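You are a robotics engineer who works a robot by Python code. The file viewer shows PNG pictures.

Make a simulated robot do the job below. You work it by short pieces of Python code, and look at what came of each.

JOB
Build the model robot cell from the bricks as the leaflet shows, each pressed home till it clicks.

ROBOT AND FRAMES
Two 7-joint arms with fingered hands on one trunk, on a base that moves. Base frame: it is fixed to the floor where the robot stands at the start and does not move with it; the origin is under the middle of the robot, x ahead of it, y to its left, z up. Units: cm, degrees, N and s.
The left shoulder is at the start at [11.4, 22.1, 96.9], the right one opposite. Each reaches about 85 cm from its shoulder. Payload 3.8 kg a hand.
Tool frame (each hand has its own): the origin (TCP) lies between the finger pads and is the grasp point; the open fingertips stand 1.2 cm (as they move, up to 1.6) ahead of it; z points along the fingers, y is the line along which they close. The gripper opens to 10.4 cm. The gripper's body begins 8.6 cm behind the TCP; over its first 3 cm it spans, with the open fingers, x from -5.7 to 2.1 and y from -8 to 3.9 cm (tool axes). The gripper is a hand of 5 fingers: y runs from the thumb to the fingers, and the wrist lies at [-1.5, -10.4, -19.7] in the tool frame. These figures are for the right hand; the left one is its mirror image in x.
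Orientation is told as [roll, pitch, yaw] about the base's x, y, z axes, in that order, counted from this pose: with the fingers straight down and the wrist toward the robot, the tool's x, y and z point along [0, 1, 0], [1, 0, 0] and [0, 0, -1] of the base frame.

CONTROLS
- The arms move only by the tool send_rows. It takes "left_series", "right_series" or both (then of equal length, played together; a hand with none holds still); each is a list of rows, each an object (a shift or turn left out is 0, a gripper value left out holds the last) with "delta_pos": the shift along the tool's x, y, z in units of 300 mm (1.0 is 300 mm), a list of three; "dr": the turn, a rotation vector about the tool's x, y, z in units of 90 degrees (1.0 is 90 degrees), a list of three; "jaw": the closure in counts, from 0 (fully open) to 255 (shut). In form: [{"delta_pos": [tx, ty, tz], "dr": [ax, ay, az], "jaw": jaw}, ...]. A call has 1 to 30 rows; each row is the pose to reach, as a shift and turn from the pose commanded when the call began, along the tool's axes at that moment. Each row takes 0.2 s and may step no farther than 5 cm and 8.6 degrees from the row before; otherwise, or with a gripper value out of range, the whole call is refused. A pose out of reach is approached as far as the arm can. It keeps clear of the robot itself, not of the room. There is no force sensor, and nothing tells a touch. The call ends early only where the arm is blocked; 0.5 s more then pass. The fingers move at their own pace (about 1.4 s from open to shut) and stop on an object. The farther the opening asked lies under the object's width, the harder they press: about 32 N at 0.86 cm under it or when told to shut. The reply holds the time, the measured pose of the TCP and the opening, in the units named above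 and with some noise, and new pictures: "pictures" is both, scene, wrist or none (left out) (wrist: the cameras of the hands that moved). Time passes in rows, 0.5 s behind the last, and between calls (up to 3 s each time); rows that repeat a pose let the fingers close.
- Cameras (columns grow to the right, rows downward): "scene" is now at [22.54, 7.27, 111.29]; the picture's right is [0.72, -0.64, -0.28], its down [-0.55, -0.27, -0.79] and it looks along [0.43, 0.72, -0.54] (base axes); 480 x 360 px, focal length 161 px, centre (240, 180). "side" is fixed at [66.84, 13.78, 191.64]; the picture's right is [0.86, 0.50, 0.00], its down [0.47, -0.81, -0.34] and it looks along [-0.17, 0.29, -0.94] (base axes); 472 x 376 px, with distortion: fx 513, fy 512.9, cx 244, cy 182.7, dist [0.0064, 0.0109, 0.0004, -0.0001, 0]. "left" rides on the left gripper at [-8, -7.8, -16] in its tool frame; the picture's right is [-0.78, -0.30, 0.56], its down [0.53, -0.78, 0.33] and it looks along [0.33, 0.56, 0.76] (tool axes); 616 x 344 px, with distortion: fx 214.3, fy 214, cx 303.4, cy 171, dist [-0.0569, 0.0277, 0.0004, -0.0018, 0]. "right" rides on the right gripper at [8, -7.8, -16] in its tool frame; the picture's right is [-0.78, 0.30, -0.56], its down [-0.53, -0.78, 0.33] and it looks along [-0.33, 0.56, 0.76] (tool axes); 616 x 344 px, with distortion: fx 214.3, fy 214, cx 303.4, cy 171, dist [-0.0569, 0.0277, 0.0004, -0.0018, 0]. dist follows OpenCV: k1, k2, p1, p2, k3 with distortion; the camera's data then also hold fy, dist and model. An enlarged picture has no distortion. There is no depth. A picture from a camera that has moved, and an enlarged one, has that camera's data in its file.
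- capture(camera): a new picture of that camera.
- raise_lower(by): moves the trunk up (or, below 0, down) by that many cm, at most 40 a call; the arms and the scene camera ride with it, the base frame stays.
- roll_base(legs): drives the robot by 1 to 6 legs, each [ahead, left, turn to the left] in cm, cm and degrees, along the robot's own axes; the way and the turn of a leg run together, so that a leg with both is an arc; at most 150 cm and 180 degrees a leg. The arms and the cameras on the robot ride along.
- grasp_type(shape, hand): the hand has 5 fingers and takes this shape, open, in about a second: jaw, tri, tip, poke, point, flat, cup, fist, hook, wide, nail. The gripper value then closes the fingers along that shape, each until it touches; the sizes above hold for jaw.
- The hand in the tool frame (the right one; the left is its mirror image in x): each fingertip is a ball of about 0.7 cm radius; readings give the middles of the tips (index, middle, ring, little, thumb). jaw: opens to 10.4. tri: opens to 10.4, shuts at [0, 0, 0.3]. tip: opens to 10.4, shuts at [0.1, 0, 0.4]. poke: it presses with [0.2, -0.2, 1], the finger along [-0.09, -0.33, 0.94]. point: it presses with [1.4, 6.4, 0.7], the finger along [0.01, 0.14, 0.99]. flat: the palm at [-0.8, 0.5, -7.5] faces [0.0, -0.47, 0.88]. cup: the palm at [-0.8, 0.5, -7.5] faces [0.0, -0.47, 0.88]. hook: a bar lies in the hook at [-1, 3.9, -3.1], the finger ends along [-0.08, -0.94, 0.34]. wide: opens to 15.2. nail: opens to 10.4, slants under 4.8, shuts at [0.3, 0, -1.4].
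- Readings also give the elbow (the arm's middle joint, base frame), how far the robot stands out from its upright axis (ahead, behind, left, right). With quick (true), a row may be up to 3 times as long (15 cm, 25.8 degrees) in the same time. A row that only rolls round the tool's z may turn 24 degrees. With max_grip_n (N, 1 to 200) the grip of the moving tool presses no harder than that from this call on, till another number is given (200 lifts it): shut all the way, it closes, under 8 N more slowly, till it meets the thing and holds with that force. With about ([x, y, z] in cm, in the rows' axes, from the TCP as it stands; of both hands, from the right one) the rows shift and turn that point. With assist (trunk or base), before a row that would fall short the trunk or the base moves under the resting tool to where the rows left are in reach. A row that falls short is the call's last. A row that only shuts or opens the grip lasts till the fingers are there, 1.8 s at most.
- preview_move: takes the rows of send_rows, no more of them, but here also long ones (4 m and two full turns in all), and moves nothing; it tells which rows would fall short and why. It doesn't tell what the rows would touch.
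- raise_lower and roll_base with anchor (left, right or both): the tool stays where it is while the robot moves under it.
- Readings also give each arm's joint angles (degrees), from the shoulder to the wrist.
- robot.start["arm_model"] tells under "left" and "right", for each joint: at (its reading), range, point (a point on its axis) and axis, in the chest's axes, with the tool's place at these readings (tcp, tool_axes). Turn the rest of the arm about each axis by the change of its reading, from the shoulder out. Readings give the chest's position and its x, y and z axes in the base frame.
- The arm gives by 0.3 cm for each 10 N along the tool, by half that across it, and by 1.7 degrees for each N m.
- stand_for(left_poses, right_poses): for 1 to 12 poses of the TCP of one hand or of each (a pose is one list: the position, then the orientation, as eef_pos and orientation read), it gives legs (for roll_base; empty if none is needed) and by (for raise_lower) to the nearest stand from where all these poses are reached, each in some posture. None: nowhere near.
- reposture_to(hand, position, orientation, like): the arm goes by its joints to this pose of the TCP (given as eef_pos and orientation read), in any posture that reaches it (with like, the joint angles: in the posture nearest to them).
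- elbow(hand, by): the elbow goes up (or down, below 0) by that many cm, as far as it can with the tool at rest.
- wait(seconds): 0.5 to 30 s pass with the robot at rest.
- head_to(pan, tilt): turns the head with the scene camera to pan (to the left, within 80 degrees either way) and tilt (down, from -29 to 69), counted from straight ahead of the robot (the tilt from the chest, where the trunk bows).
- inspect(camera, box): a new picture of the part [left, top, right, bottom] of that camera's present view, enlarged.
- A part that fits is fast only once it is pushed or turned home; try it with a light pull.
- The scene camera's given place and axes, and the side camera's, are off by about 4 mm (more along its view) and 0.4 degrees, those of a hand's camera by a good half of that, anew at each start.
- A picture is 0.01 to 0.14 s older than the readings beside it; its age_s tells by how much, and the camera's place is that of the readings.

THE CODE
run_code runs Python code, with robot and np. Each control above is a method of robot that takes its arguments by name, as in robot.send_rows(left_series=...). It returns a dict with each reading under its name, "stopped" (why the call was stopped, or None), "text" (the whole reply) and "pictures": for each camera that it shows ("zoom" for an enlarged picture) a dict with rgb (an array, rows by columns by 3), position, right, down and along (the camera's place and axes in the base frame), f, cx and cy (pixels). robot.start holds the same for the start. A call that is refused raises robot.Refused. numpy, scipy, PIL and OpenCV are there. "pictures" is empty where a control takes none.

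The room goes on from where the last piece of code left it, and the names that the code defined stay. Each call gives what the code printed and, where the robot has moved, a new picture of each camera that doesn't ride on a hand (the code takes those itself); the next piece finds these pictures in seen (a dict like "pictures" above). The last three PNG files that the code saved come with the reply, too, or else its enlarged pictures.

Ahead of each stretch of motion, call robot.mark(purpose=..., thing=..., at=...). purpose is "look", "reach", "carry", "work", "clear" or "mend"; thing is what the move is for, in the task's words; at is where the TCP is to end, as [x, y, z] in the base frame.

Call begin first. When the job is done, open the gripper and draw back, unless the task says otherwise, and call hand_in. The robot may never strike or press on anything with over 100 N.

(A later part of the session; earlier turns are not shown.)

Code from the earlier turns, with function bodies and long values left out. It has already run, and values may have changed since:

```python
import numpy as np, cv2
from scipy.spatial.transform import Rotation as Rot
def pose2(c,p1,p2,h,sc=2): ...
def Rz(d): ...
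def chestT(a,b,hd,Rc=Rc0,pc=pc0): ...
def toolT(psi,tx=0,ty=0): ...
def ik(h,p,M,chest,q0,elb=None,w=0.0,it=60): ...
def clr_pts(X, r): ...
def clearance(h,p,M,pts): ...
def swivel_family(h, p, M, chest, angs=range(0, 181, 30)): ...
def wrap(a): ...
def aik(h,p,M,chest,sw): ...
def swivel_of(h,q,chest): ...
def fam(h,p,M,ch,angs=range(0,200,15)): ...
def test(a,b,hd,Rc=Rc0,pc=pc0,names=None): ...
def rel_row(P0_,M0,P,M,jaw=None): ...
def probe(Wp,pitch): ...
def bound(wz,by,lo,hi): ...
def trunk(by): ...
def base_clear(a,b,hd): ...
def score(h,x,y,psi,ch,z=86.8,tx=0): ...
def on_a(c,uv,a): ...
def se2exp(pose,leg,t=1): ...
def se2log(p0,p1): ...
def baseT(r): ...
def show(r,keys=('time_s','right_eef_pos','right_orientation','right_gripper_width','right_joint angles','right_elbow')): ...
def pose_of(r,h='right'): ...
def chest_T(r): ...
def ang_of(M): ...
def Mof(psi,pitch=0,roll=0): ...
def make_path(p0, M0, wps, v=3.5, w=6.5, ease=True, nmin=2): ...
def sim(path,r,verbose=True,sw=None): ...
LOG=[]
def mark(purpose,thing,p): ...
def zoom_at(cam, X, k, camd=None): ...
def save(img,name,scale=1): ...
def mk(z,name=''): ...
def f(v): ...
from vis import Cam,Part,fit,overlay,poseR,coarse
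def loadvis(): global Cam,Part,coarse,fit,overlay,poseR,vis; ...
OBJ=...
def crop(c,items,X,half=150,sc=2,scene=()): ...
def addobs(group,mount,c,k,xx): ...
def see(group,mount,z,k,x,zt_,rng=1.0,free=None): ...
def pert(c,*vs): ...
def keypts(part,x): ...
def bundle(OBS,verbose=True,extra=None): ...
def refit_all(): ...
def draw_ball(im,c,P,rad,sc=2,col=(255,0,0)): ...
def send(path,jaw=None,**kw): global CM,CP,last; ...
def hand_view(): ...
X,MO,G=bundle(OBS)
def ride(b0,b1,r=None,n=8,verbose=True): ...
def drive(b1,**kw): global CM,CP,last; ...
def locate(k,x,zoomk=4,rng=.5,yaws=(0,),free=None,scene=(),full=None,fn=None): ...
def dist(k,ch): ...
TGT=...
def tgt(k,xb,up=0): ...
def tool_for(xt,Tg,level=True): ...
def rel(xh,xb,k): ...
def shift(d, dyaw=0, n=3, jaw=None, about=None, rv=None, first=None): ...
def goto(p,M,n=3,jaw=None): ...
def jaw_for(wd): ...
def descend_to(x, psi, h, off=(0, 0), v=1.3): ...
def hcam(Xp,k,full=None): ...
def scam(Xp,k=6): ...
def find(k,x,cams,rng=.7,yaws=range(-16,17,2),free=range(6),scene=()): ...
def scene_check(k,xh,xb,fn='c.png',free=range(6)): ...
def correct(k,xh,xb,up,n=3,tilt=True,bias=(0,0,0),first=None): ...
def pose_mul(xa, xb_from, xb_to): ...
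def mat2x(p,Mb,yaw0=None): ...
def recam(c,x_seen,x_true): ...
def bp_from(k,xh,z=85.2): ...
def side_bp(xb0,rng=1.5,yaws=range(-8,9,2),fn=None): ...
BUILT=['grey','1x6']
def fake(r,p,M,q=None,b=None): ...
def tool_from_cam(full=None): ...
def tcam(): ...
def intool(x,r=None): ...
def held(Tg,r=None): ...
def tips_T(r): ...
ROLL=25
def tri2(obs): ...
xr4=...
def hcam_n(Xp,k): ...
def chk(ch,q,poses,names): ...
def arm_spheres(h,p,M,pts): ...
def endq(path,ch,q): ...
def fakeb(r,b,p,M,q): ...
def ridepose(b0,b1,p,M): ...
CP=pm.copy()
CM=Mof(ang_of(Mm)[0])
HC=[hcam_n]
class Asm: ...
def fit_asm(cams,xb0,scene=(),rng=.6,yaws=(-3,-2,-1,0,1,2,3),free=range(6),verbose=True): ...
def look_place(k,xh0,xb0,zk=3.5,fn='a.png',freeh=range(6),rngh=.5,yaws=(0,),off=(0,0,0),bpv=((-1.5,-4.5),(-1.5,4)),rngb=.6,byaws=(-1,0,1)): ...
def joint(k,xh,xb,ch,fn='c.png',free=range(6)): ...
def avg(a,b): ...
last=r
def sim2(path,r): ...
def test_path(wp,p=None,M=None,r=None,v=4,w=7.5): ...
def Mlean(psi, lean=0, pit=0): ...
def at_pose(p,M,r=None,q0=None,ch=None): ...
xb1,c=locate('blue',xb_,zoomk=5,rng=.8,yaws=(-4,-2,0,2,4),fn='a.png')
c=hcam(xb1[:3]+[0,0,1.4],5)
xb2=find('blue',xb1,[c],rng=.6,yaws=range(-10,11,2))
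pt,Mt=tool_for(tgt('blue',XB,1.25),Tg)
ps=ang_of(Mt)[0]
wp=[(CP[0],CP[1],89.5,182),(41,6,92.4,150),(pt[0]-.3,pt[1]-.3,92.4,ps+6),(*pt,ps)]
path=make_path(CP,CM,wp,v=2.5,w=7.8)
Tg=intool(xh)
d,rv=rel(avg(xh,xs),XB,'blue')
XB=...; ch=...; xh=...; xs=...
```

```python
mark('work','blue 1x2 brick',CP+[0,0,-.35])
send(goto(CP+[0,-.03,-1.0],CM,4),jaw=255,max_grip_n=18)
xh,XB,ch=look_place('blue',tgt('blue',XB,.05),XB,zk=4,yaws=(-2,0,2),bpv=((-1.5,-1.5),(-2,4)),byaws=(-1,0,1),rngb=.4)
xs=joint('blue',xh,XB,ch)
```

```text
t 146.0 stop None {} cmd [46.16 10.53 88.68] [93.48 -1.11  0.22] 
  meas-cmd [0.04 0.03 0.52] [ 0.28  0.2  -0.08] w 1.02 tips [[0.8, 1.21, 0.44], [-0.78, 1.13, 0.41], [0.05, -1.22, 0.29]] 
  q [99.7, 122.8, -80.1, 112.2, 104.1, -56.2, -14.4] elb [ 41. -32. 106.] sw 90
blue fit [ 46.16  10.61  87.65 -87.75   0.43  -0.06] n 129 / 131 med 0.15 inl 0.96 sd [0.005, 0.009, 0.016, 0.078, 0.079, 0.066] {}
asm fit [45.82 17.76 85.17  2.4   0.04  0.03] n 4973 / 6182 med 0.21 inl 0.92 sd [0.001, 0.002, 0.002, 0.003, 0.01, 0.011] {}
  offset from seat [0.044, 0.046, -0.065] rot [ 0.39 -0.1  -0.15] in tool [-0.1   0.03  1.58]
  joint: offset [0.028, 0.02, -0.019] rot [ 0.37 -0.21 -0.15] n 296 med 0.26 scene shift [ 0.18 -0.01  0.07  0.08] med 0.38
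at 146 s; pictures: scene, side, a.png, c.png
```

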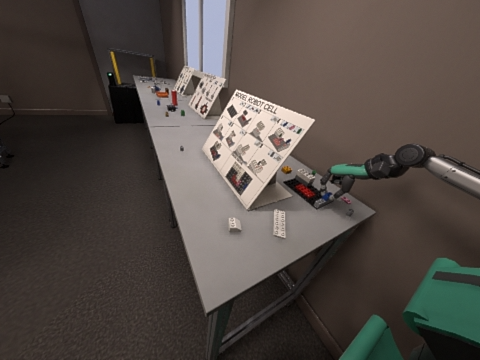

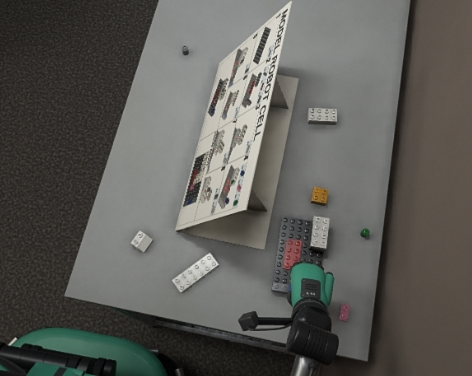

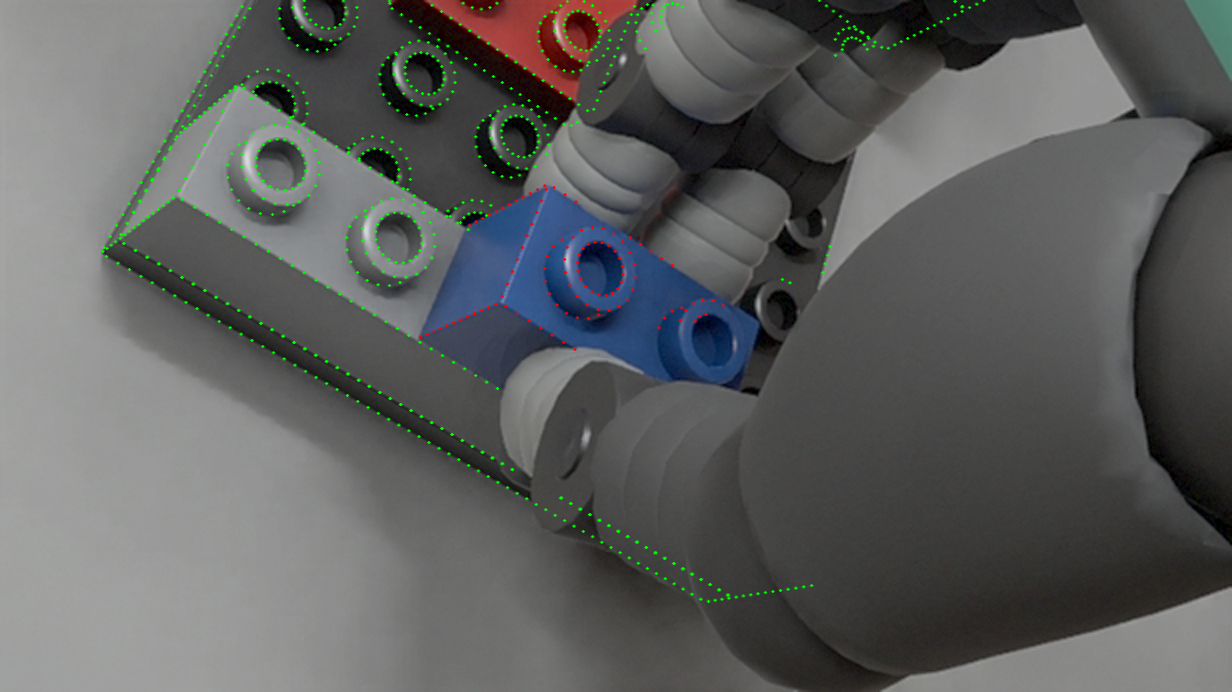

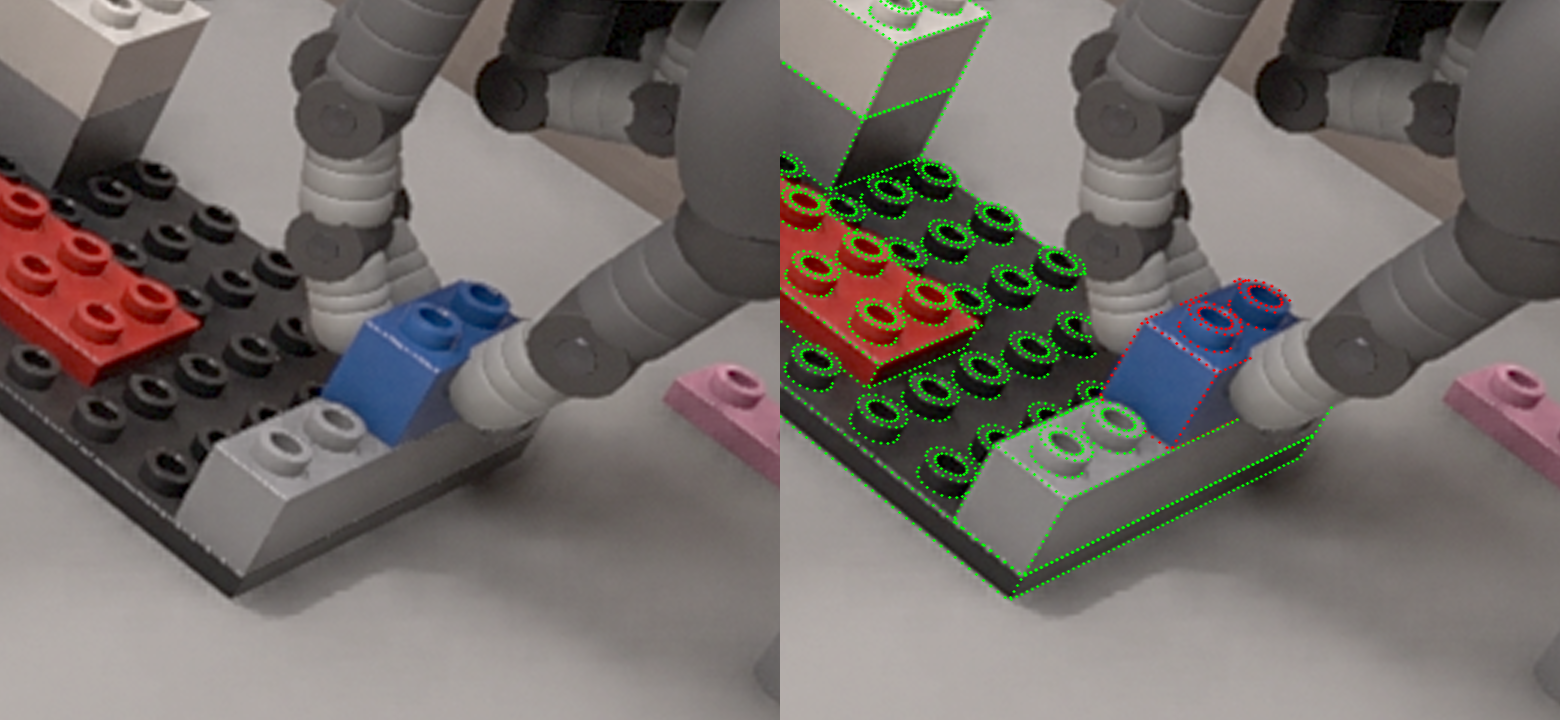

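```python
pm,Mm=pose_of(last)
mark('work','blue 1x2 brick',pm+[0,0,.25])
path=[(CP+[0,0,-.25],CM),(CP+[0,0,-.25],CM)]
pe=np.array([CP[0],CP[1]+.03,pm[2]+.3])
path+=goto(pe,CM,3)
send(path)
xh,XB2,ch=look_place('blue',tgt('blue',XB,.1),XB,zk=4,yaws=(-2,0,2),bpv=((-1.5,-1.5),(-2,4)),byaws=(-1,0,1),rngb=.4)
xs=joint('blue',xh,XB2,ch)
```

```text
t 147.5 stop None {} cmd [46.16 10.56 89.5 ] [93.48 -1.11  0.22] 
  meas-cmd [0.   0.   0.01] [-0.14  0.37 -0.08] w 0.97 tips [[0.8, 1.21, 0.44], [-0.83, 1.14, 0.4], [0.05, -1.22, 0.29]] 
  q [99.5, 122.7, -79.3, 112.1, 104.3, -57.0, -14.1] elb [ 41. -32. 106.] sw 90
blue fit [ 46.23  10.69  87.81 -87.7   -0.09  -0.03] n 125 / 127 med 0.11 inl 0.97 sd [0.004, 0.006, 0.012, 0.053, 0.056, 0.047] {}
asm fit [45.87 17.8  85.28  2.46 -0.51  0.06] n 5040 / 6192 med 0.22 inl 0.92 sd [0.001, 0.002, 0.002, 0.004, 0.011, 0.012] {}
  offset from seat [0.051, 0.056, -0.081] rot [ 0.42 -0.09 -0.17] in tool [-0.1   0.05  1.68]
  joint: offset [0.03, 0.025, -0.017] rot [ 0.5  -0.26 -0.15] n 286 med 0.26 scene shift [ 0.09 -0.06  0.03  0.02] med 0.35
at 147 s; pictures: scene, side, a.png, c.png
```

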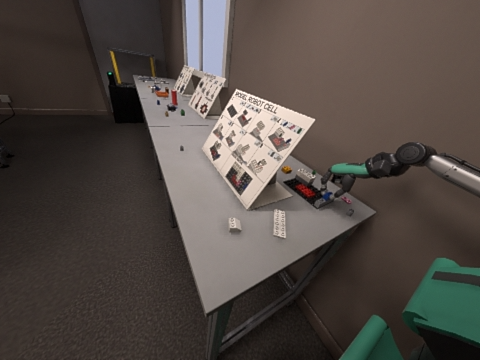

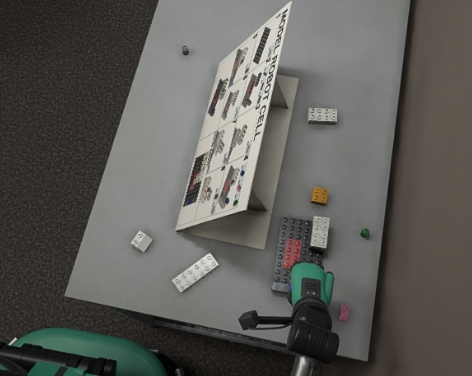

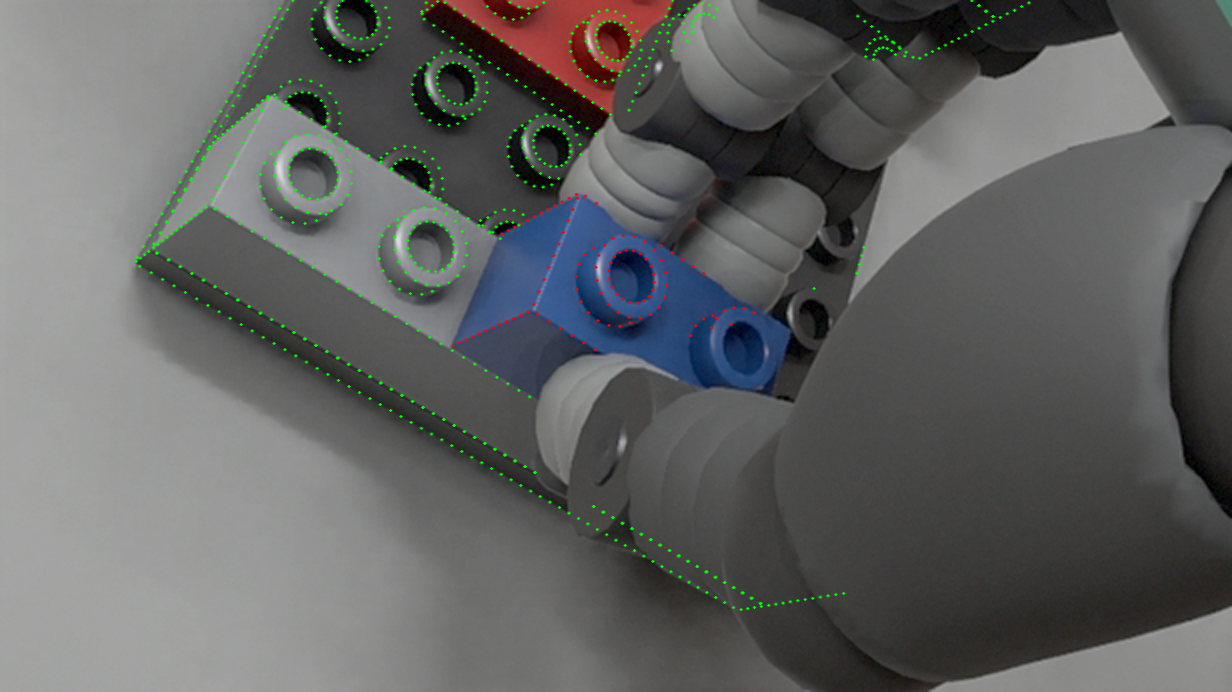

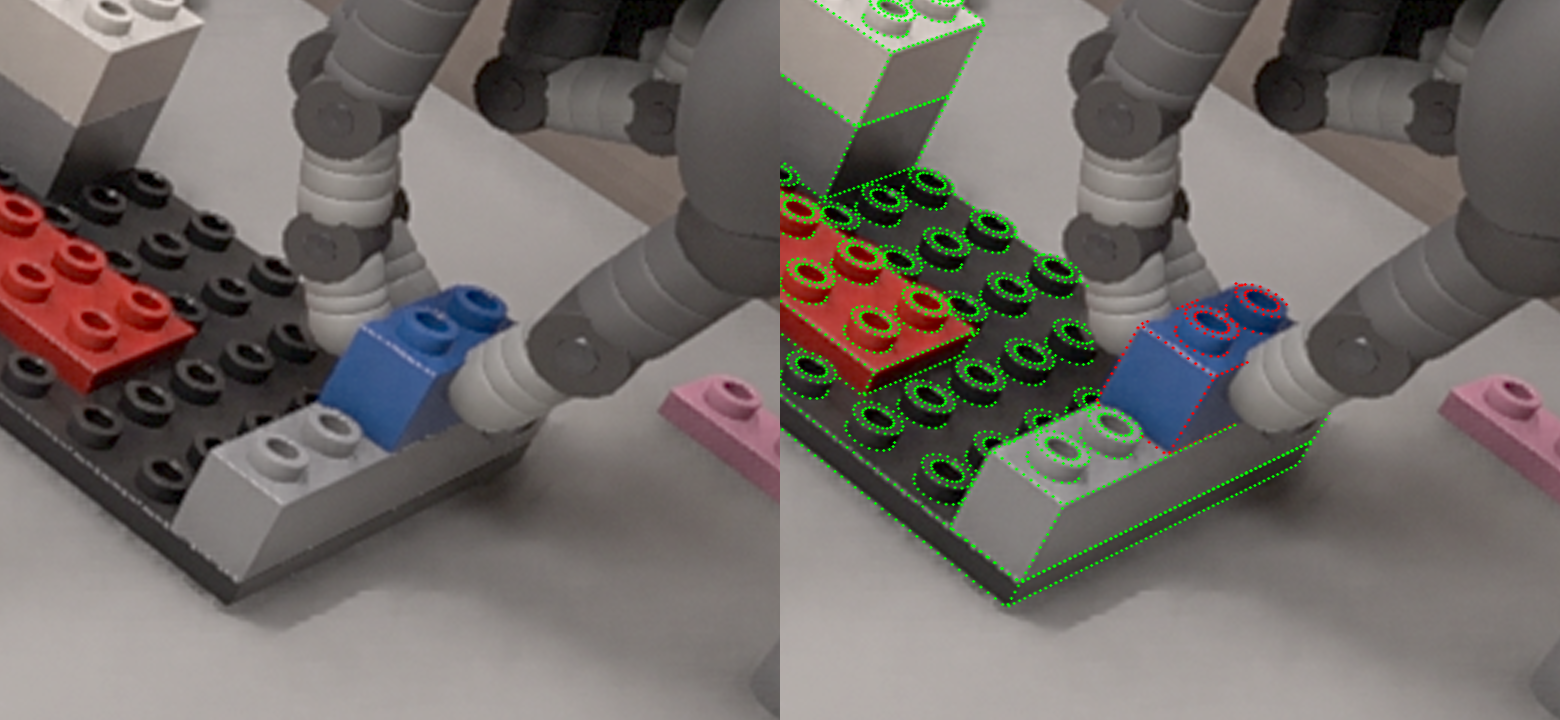

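```python
BUILT.append('blue');XB=np.r_[45.9,17.8,85.2,2.45,0,0]
for cp,cm,o in LOG:
    if o['right_shape']=='nail':
        p,M=pose_of(o);print(o['time_s'],cp,ang_of(cm),'d',p-cp,'w',o['right_gripper_width'],o['right_fingertips'])
print(ROLL, xr4)
```

```text
79.0 [13.29 51.86 90.  ] [-1.65  0.   25.  ] d [ 0.23  0.02 -0.08] w 4.37 [[0.11, 2.87, -1.36], [-0.9, -0.35, -4.68], [-2.55, -0.73, -5.55], [-3.61, -0.79, -6.22], [0.13, -2.95, -1.51]]
84.8 [13.7 53.3 88. ] [-1.6  0.   0. ] d [ 0.14  0.06 -0.16] w 4.07 [[0.14, 2.74, -1.35], [-0.9, -0.35, -4.68], [-2.55, -0.73, -5.55], [-3.61, -0.79, -6.22], [0.2, -2.83, -1.52]]
87.4 [13.66 53.3  84.15] [-1.6  0.   0. ] d [ 0.3  -0.03  0.1 ] w 2.82 [[0.14, 2.07, -1.41], [-0.9, -0.5, -5.17], [-2.5, -0.7, -5.94], [-3.7, -0.81, -6.5], [0.22, -2.27, -1.45]]
88.5 [13.66 53.3  86.55] [-1.6  0.   0. ] d [ 0.32 -0.01 -0.  ] w 2.7 [[0.14, 2.07, -1.41], [-0.89, -0.3, -5.76], [-2.55, -0.63, -6.35], [-3.72, -0.65, -6.93], [0.22, -2.27, -1.45]]
92.1 [ 8.5 22.  93. ] [92.  0.  0.] d [0.34 0.08 0.07] w 2.68 [[0.14, 2.07, -1.41], [-0.89, -0.3, -5.76], [-2.55, -0.63, -6.35], [-3.72, -0.65, -6.93], [0.22, -2.27, -1.45]]
99.0 [44.7  16.83 86.43] [-178.68   -2.59    6.04] d [-0.1   0.06 -0.05] w 2.66 [[0.14, 2.07, -1.41], [-0.89, -0.3, -5.76], [-2.55, -0.63, -6.35], [-3.72, -0.65, -6.93], [0.22, -2.27, -1.45]]
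100.1 [44.44 16.56 85.84] [-175.82   -2.89    6.7 ] d [-0.04  0.04  0.03] w 2.66 [[0.14, 2.07, -1.41], [-0.89, -0.3, -5.76], [-2.55, -0.63, -6.35], [-3.72, -0.65, -6.93], [0.22, -2.27, -1.45]]
101.0 [44.47 16.57 85.31] [-175.84   -2.89    6.7 ] d [-0.07 -0.04  0.09] w 2.73 [[0.14, 2.07, -1.41], [-0.89, -0.3, -5.76], [-2.55, -0.63, -6.35], [-3.72, -0.65, -6.93], [0.22, -2.27, -1.45]]
106.2 [44.38 17.89 91.  ] [91.9  0.   0. ] d [-0.13  0.17  0.03] w 4.1 [[0.08, 2.79, -1.39], [-0.99, -0.46, -4.74], [-2.38, -0.73, -5.53], [-3.6, -0.76, -6.16], [0.17, -2.79, -1.44]]
25 [13.72 52.14 85.19 -1.65  0.    0.  ]
at 147 s; pictures: none, as the robot has not moved
```

```python
mark('clear','blue 1x2 brick',CP+[0,0,3.5])
p1=CP+[0,0,-.15]
send([(p1,CM),(p1,CM)],jaw=[255,jaw_for(3.4)])
path=make_path(CP,CM,[(CP[0],CP[1],91.8,93),(47.6,10.3,93.3,92,0,-1)],v=2)
send(path)
xp=X['pink']
mark('reach','pink 1x2 plate',(xp[0],xp[1],84.2))
last=robot.grasp_type(shape='nail',hand='right');print(last['stopped'],last['right_fingertips'])
HC[0]=hcam_n
M=Mlean(87,5);pp_=xp[:3]+[0,0,.4]-M@[.17,0,-1.43]+[0,0,3.4];print(pp_)
path=make_path(CP,CM,[(52,9.3,92.6,89.5,0,-3.5),(pp_[0]-.3,pp_[1],89.8,87,0,-5),(*pp_,87,0,-5)],v=2.2);print(len(path),sim2(path,last))
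jl=list(np.linspace(40,158,5));jl+=[158]*(len(path)-5)
send(path,jaw=jl,max_grip_n=200)
c=hcam_n(xp[:3]+[0,0,.6],5);cs=scam(xp[:3]+[0,0,.5])
xp1=find('pink',xp,[c],rng=.8,yaws=range(-6,7,2),free=(0,1,2,3))
xp2=find('pink',xp,[c],rng=.8,yaws=range(-6,7,2),free=(0,1,3))
print(intool(xp1)[0],tips_T(last)[[0,4]])
save(overlay(c,[(OBJ['pink'][0],xp1)]),'a.png')
```

```text
t 149.2 stop None {} cmd [46.16 10.56 89.35] [93.48 -1.11  0.22] 
  meas-cmd [0.02 0.14 0.05] [-0.14  0.37 -0.08] w 3.07 tips [[0.9, 2.3, 0.35], [-0.79, 2.31, 0.33], [0.0, -2.4, 0.37]] 
  q [99.4, 122.6, -79.6, 112.1, 104.2, -56.8, -14.2] elb [ 41. -32. 106.] sw 90
t 150.6 stop None {} cmd [47.6 10.3 93.3] [92.  0. -1.] 
  meas-cmd [0.08 0.16 0.19] [0.29 0.41 0.2 ] w 3.07 tips [[0.9, 2.3, 0.35], [-0.79, 2.31, 0.33], [0.0, -2.4, 0.37]] 
  q [99.4, 121.1, -71.7, 108.6, 104.8, -64.6, -13.2] elb [ 41. -31. 107.] sw 86
None [[0.15, 5.82, 0.17], [-0.97, -0.27, -4.43], [-2.56, -0.73, -5.48], [-3.61, -0.74, -6.24], [0.01, -5.89, 0.2]]
[56.95  8.38 87.61]
8 (array([ 1.9, 19. , 14.7]), array([ 99., 121., -82.,  97., 103., -64., -23.]), array([ 99., 122., -72., 108., 104., -56., -14.]), np.float64(0.01))
t 153.7 stop None {} cmd [56.95  8.38 87.61] [87.  0. -5.] 
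  meas-cmd [ 0.05  0.19 -0.12] [-0.09  0.1   0.2 ] w 4.1 tips [[0.09, 2.69, -1.33], [-1.0, -0.42, -4.68], [0.24, -2.85, -1.5]] 
  q [97.9, 121.2, -81.3, 96.8, 103.8, -55.5, -24.1] elb [ 41. -31. 106.] sw 92
pink fit [56.61  8.45 85.1  -3.08  0.    0.  ] n 198 / 205 med 0.15 inl 0.97 sd [0.004, 0.003, 0.007, 0.033] {}
pink fit [56.54  8.4  85.22 -3.14  0.    0.  ] n 196 / 205 med 0.32 inl 0.96 sd [0.001, 0.002, 0.08] {}
[ 0.64 -0.08  2.35] [[56.97 11.2  88.81]
 [56.54  5.68 88.97]]
at 154 s; pictures: scene, side, a.png
```

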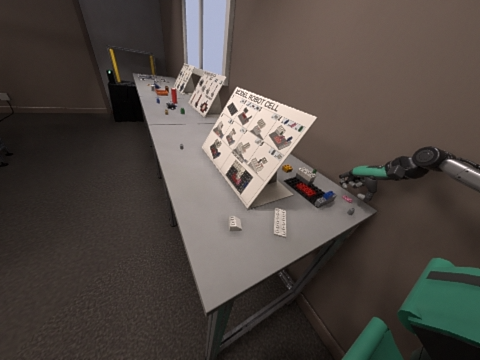

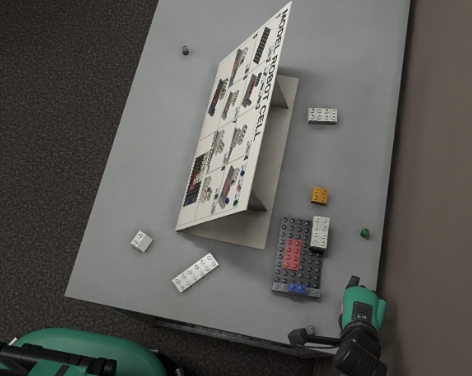

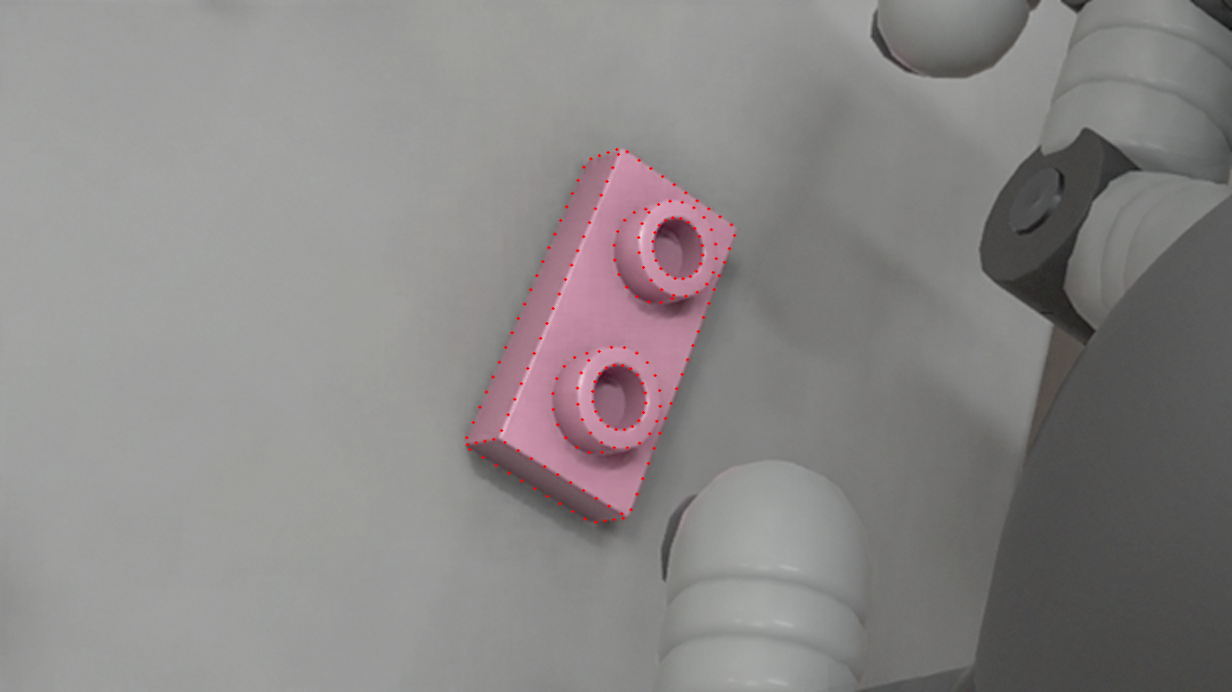

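```python
tc=tips_T(last)[[0,4]].mean(0)
d=np.r_[xp1[:2]-tc[:2],-3.43];print(d)
p1=CP+d;ps=87.8
path=make_path(CP,CM,[(p1[0],p1[1],p1[2]+1.6,ps,0,-5),(*p1,ps,0,-5)],v=1.1)
mark('reach','pink 1x2 plate',p1)
send(path+[path[-1]],jaw=[158]*len(path)+[255],max_grip_n=5)
c=hcam_n(xp[:3]+[0,0,.6],5)
xp3=find('pink',xp1,[c],rng=.6,yaws=range(-10,11,2))
print(intool(xp3)[0],tips_T(last)[[0,4]])
save(overlay(c,[(OBJ['pink'][0],xp3)]),'a.png')
```

```text
[-0.15  0.01 -3.43]
t 156.3 stop None {} cmd [56.81  8.39 84.18] [87.8  0.  -5. ] 
  meas-cmd [0.06 0.13 0.2 ] [ 0.  -0.  -0.1] w 2.91 tips [[0.2, 2.02, -1.47], [-0.88, -0.38, -5.12], [0.21, -2.2, -1.56]] 
  q [100.4, 120.8, -88.4, 97.1, 102.6, -50.8, -25.4] elb [ 41. -31. 106.] sw 94
pink fit [56.53  8.57 85.21 -2.92  0.03 -0.4 ] n 178 / 182 med 0.23 inl 0.92 sd [0.011, 0.01, 0.016, 0.091, 0.127, 0.124] {}
[ 0.19  0.07 -0.92] [[56.55 10.52 85.76]
 [56.37  6.31 85.84]]
at 156 s; pictures: scene, side, a.png
```

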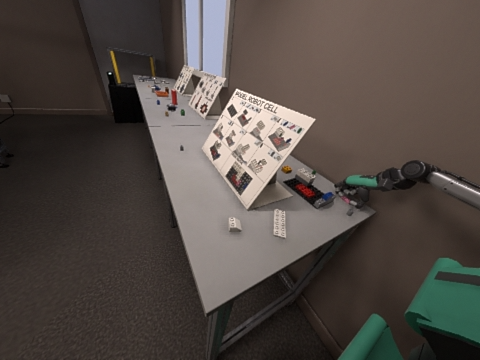

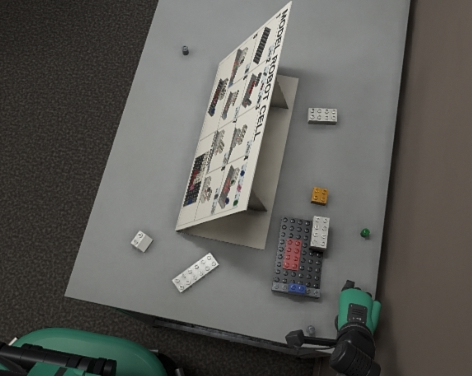

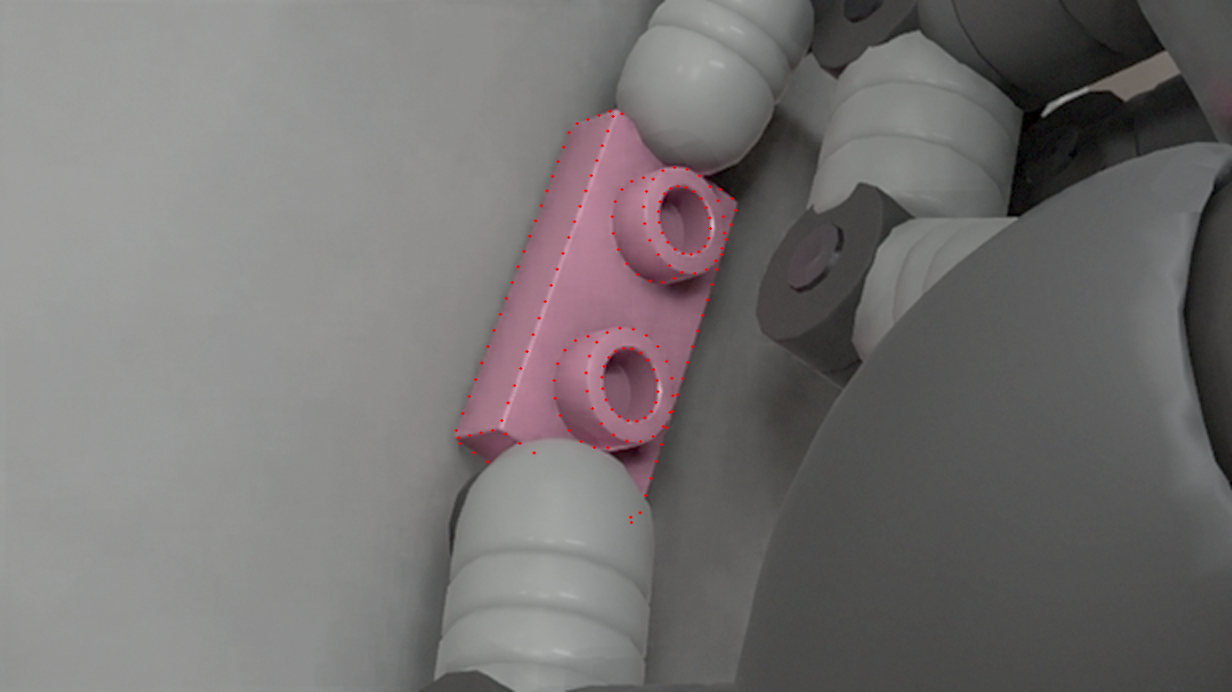

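```python
Tg=intool(xp3)
mark('carry','pink 1x2 plate',tgt('pink',XB)[:3]+[0,0,-.9])
send(goto(CP+[0,0,3.2],CM,4))
x0=held(Tg);c=hcam_n(x0[:3]+[0,0,.6],5)
xp4=find('pink',x0,[c],rng=.5,yaws=range(-10,11,2))
Tg=intool(xp4);print(Tg[0],tips_T(last)[[0,4]])
save(overlay(c,[(OBJ['pink'][0],xp4)]),'a.png')
```

```text
t 157.5 stop None {} cmd [56.81  8.39 87.38] [87.8  0.  -5. ] 
  meas-cmd [ 0.07  0.07 -0.1 ] [-0.1  0.1 -0.1] w 2.77 tips [[0.38, 2.13, -1.4], [-0.84, -0.27, -5.63], [0.21, -2.2, -1.56]] 
  q [99.9, 121.0, -83.3, 97.0, 102.8, -55.5, -24.4] elb [ 41. -31. 106.] sw 91
pink fit [56.61  8.52 88.14 -2.68 -0.51 -5.64] n 177 / 182 med 0.17 inl 0.94 sd [0.007, 0.007, 0.01, 0.059, 0.095, 0.084] {}
[ 0.19  0.09 -0.82] [[56.45 10.57 88.7 ]
 [56.44  6.24 88.87]]
at 158 s; pictures: scene, side, a.png
```

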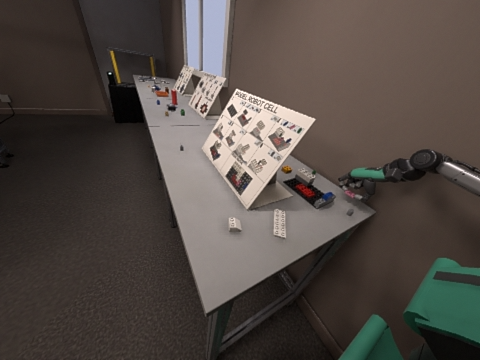

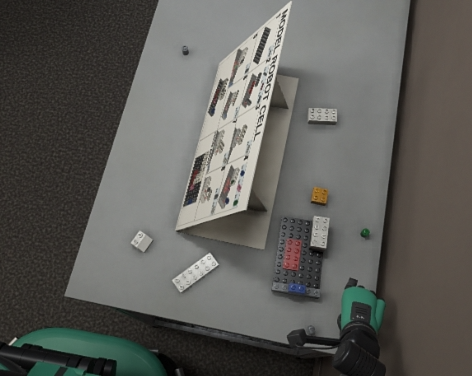

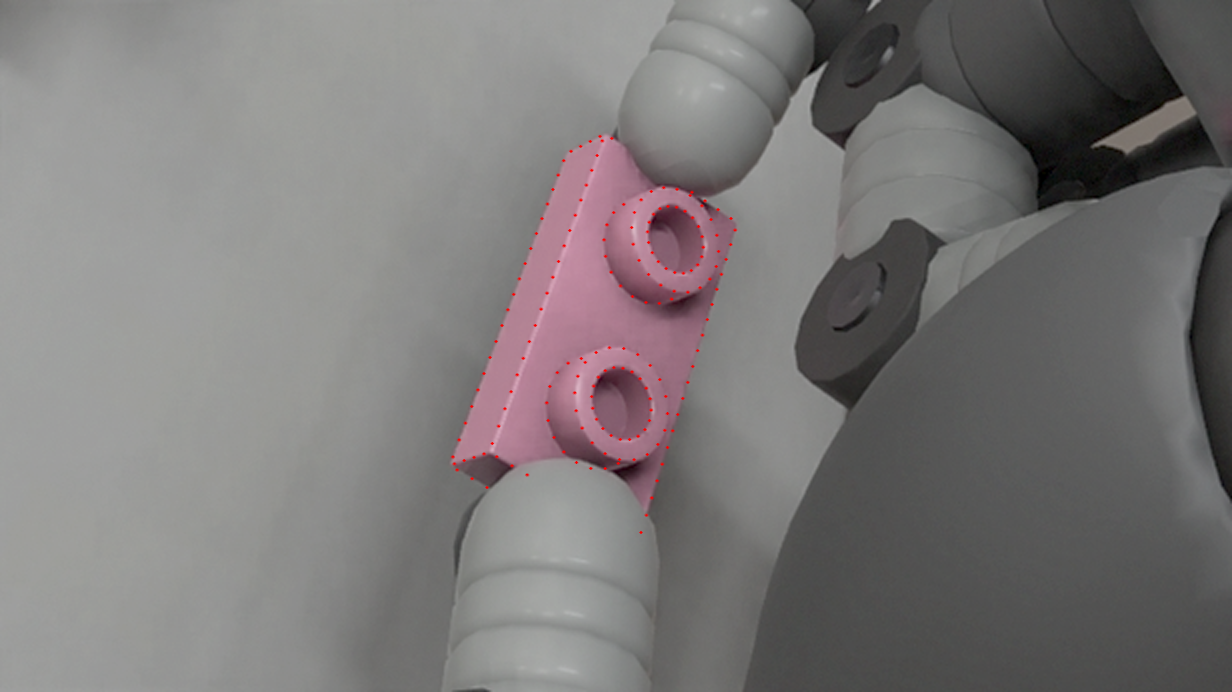

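```python
pt,Mt=tool_for(tgt('pink',XB,1.2),Tg,level=False);an=ang_of(Mt);an[0]%=360;print(pt,an)
wp=[(56,8.5,90.3,88,0,-5),(51.5,10,92,100,0,-5),(46.8,13,92,138,0,-4),(pt[0]+.2,pt[1]-.2,90.8,an[0]-5,an[1],an[2]),(pt[0],pt[1],89.3,*an)]
path=make_path(CP,CM,wp,v=2.6,w=7.2);path+=make_path(*path[-1],[(*pt,*an)],v=1.1);print(len(path),sim2(path,last))
o=sim2(path,last)
if o[0][0]>1.5:
    mark('carry','pink 1x2 plate',pt)
    send(path)
    xh,XB,ch=look_place('pink',held(Tg),XB,zk=4.5,yaws=range(-6,7,2),bpv=((1,-5),(-2.5,-5),(-2,3)),byaws=(-1,0,1))
    xs=joint('pink',xh,XB,ch)
```

```text
[44.48 15.52 86.83] [182.81  -0.32   0.63]
21 (array([ 2.2, 15.2,  7.2]), array([ 100.,   84.,  -81.,   66.,  103., -108., -103.]), array([105., 121., -76., 101., 125., -57., -22.]), np.float64(0.02))
t 162.1 stop None {} cmd [44.48 15.52 86.83] [-177.19   -0.32    0.63] 
  meas-cmd [-0.02  0.14  0.15] [-0.08  0.38 -0.01] w 2.77 tips [[0.38, 2.13, -1.4], [-0.84, -0.27, -5.63], [0.21, -2.2, -1.56]] 
  q [97.9, 84.0, -77.9, 66.0, 123.9, -105.3, -102.7] elb [ 43. -13. 104.] sw 86
pink fit [44.43 15.38 87.7  92.11  3.92  0.06] n 171 / 181 med 0.23 inl 0.87 sd [0.013, 0.009, 0.018, 0.086, 0.141, 0.154] {}
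asm fit [45.9  17.74 85.23  2.48 -0.08 -0.  ] n 4180 / 4406 med 0.30 inl 0.85 sd [0.001, 0.001, 0.002, 0.006, 0.01, 0.011] {}
  offset from seat [0.03, 0.102, 1.208] rot [ 4.01  0.07 -0.37] in tool [ 0.19  0.06 -0.82]
  joint: offset [0.018, 0.111, 1.189] rot [ 4.08  0.16 -0.34] n 327 med 0.27 scene shift [0.07 0.04 0.01 0.03] med 0.34
at 162 s; pictures: scene, side, a.png, c.png
```

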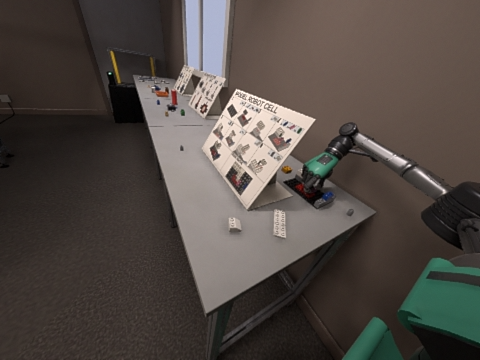

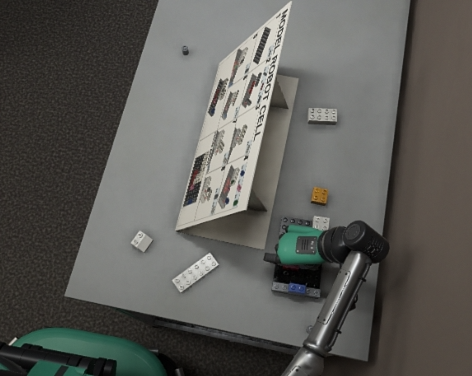

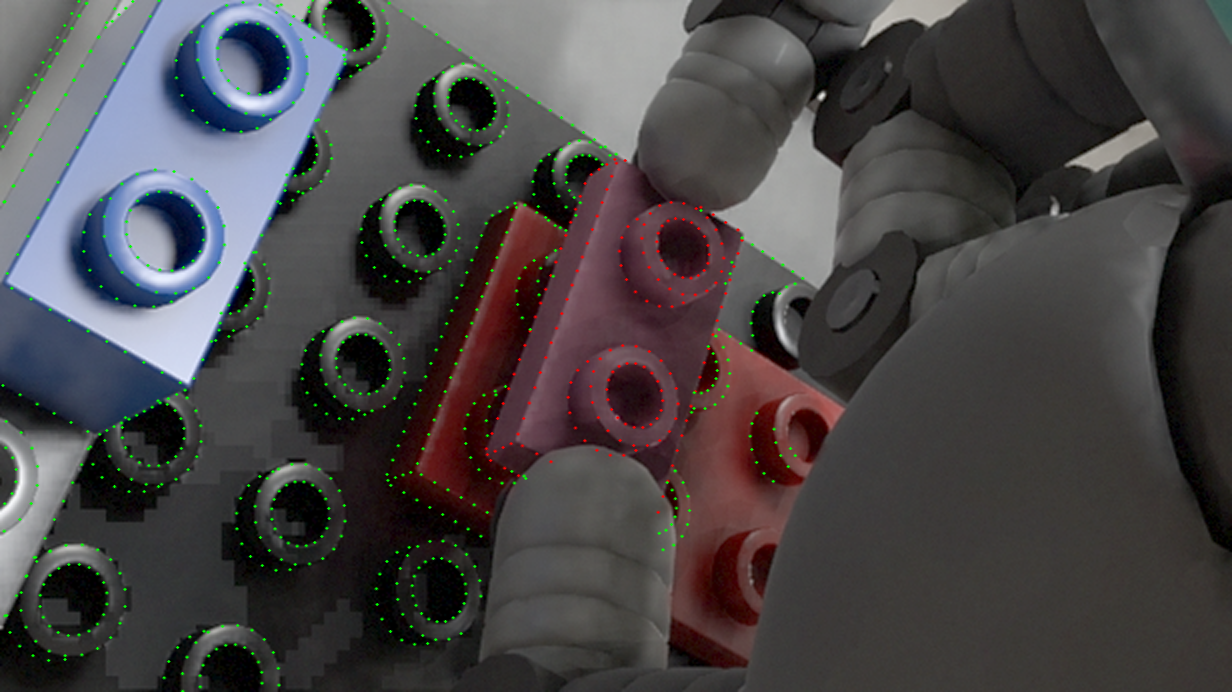

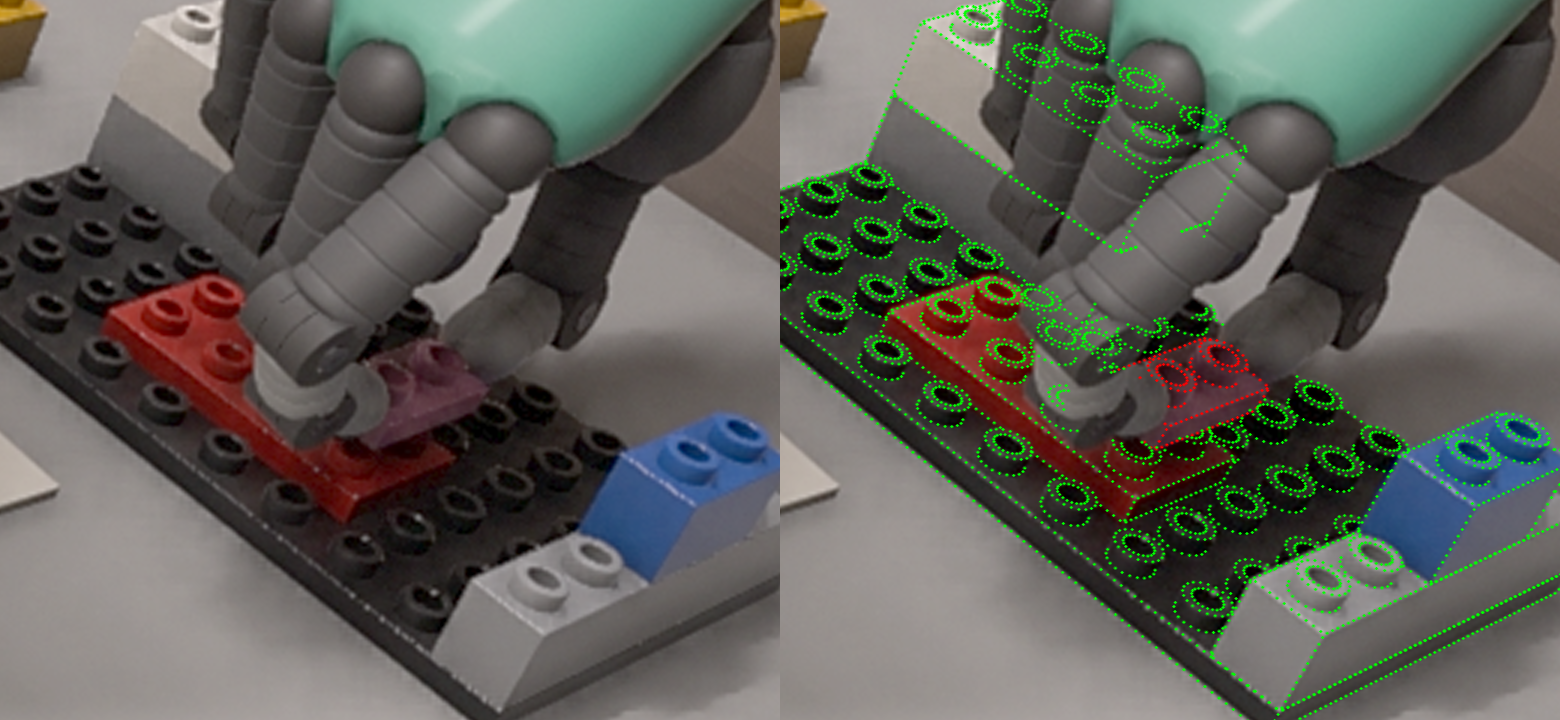

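```python
Tg=intool(xh);bpv=((1,-5),(-2.5,-5),(-2,3))
mark('carry','pink 1x2 plate',CP+[0,-.1,-1])
correct('pink',avg(xh,xs),XB,0.72)
xh,XB,ch=look_place('pink',held(Tg),XB,zk=4.5,bpv=bpv,byaws=(0,),rngb=.3)
xs=joint('pink',xh,XB,ch);Tg=intool(xh)
d,rv=rel(avg(xh,xs),XB,'pink')
if np.abs(d[:2]).max()<.15:
    correct('pink',avg(xh,xs),XB,0.22,first=1)
    xh,XB,ch=look_place('pink',held(Tg),XB,zk=4.5,bpv=bpv,byaws=(0,),rngb=.3)
    xs=joint('pink',xh,XB,ch)
```

```text
t 163.3 stop None {} cmd [44.46 15.36 86.34] [-176.86   -0.42    4.68] 
  meas-cmd [0.12 0.06 0.03] [ 0.27  0.2  -0.04] w 2.75 tips [[0.31, 2.03, -1.41], [-0.84, -0.27, -5.63], [0.27, -2.26, -1.53]] 
  q [97.6, 81.4, -78.1, 63.1, 122.5, -108.1, -101.8] elb [ 42. -12. 104.] sw 86
pink fit [44.39 15.21 87.14 90.8   0.38 -0.26] n 175 / 182 med 0.19 inl 0.86 sd [0.01, 0.006, 0.014, 0.071, 0.106, 0.142] {}
asm fit [45.81 17.74 85.14  2.71 -0.14  0.06] n 4043 / 4283 med 0.30 inl 0.83 sd [0.001, 0.001, 0.002, 0.006, 0.011, 0.012] {}
  offset from seat [0.065, -0.061, 0.729] rot [ 0.52 -0.31 -1.91] in tool [ 0.26  0.03 -0.83]
  joint: offset [0.025, -0.036, 0.668] rot [ 0.54  0.05 -1.72] n 335 med 0.23 scene shift [ 0.15  0.04  0.12 -0.22] med 0.34
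t 164.3 stop None {} cmd [44.4  15.41 85.86] [-175.05   -0.59    5.2 ] 
  meas-cmd [-0.15  0.09  0.21] [0.16 0.43 0.24] w 2.75 tips [[0.31, 2.03, -1.41], [-0.84, -0.27, -5.63], [0.27, -2.26, -1.53]] 
  q [97.1, 80.0, -78.2, 61.3, 122.1, -109.5, -103.7] elb [ 42. -11. 104.] sw 86
pink fit [44.27 15.36 86.81 92.63 -4.2  -0.31] n 175 / 183 med 0.20 inl 0.86 sd [0.01, 0.006, 0.014, 0.082, 0.117, 0.155] {}
asm fit [45.76 17.82 85.2   2.41 -0.12  0.02] n 4061 / 4324 med 0.31 inl 0.79 sd [0.001, 0.001, 0.002, 0.006, 0.012, 0.012] {}
  offset from seat [0.016, -0.004, 0.344] rot [-4.08 -0.32  0.21] in tool [ 0.26  0.05 -0.82]
  joint: offset [0.004, 0.003, 0.329] rot [-3.96 -0.12  0.31] n 337 med 0.24 scene shift [ 0.16 -0.02  0.05 -0.04] med 0.35
at 164 s; pictures: scene, side, a.png, c.png
```

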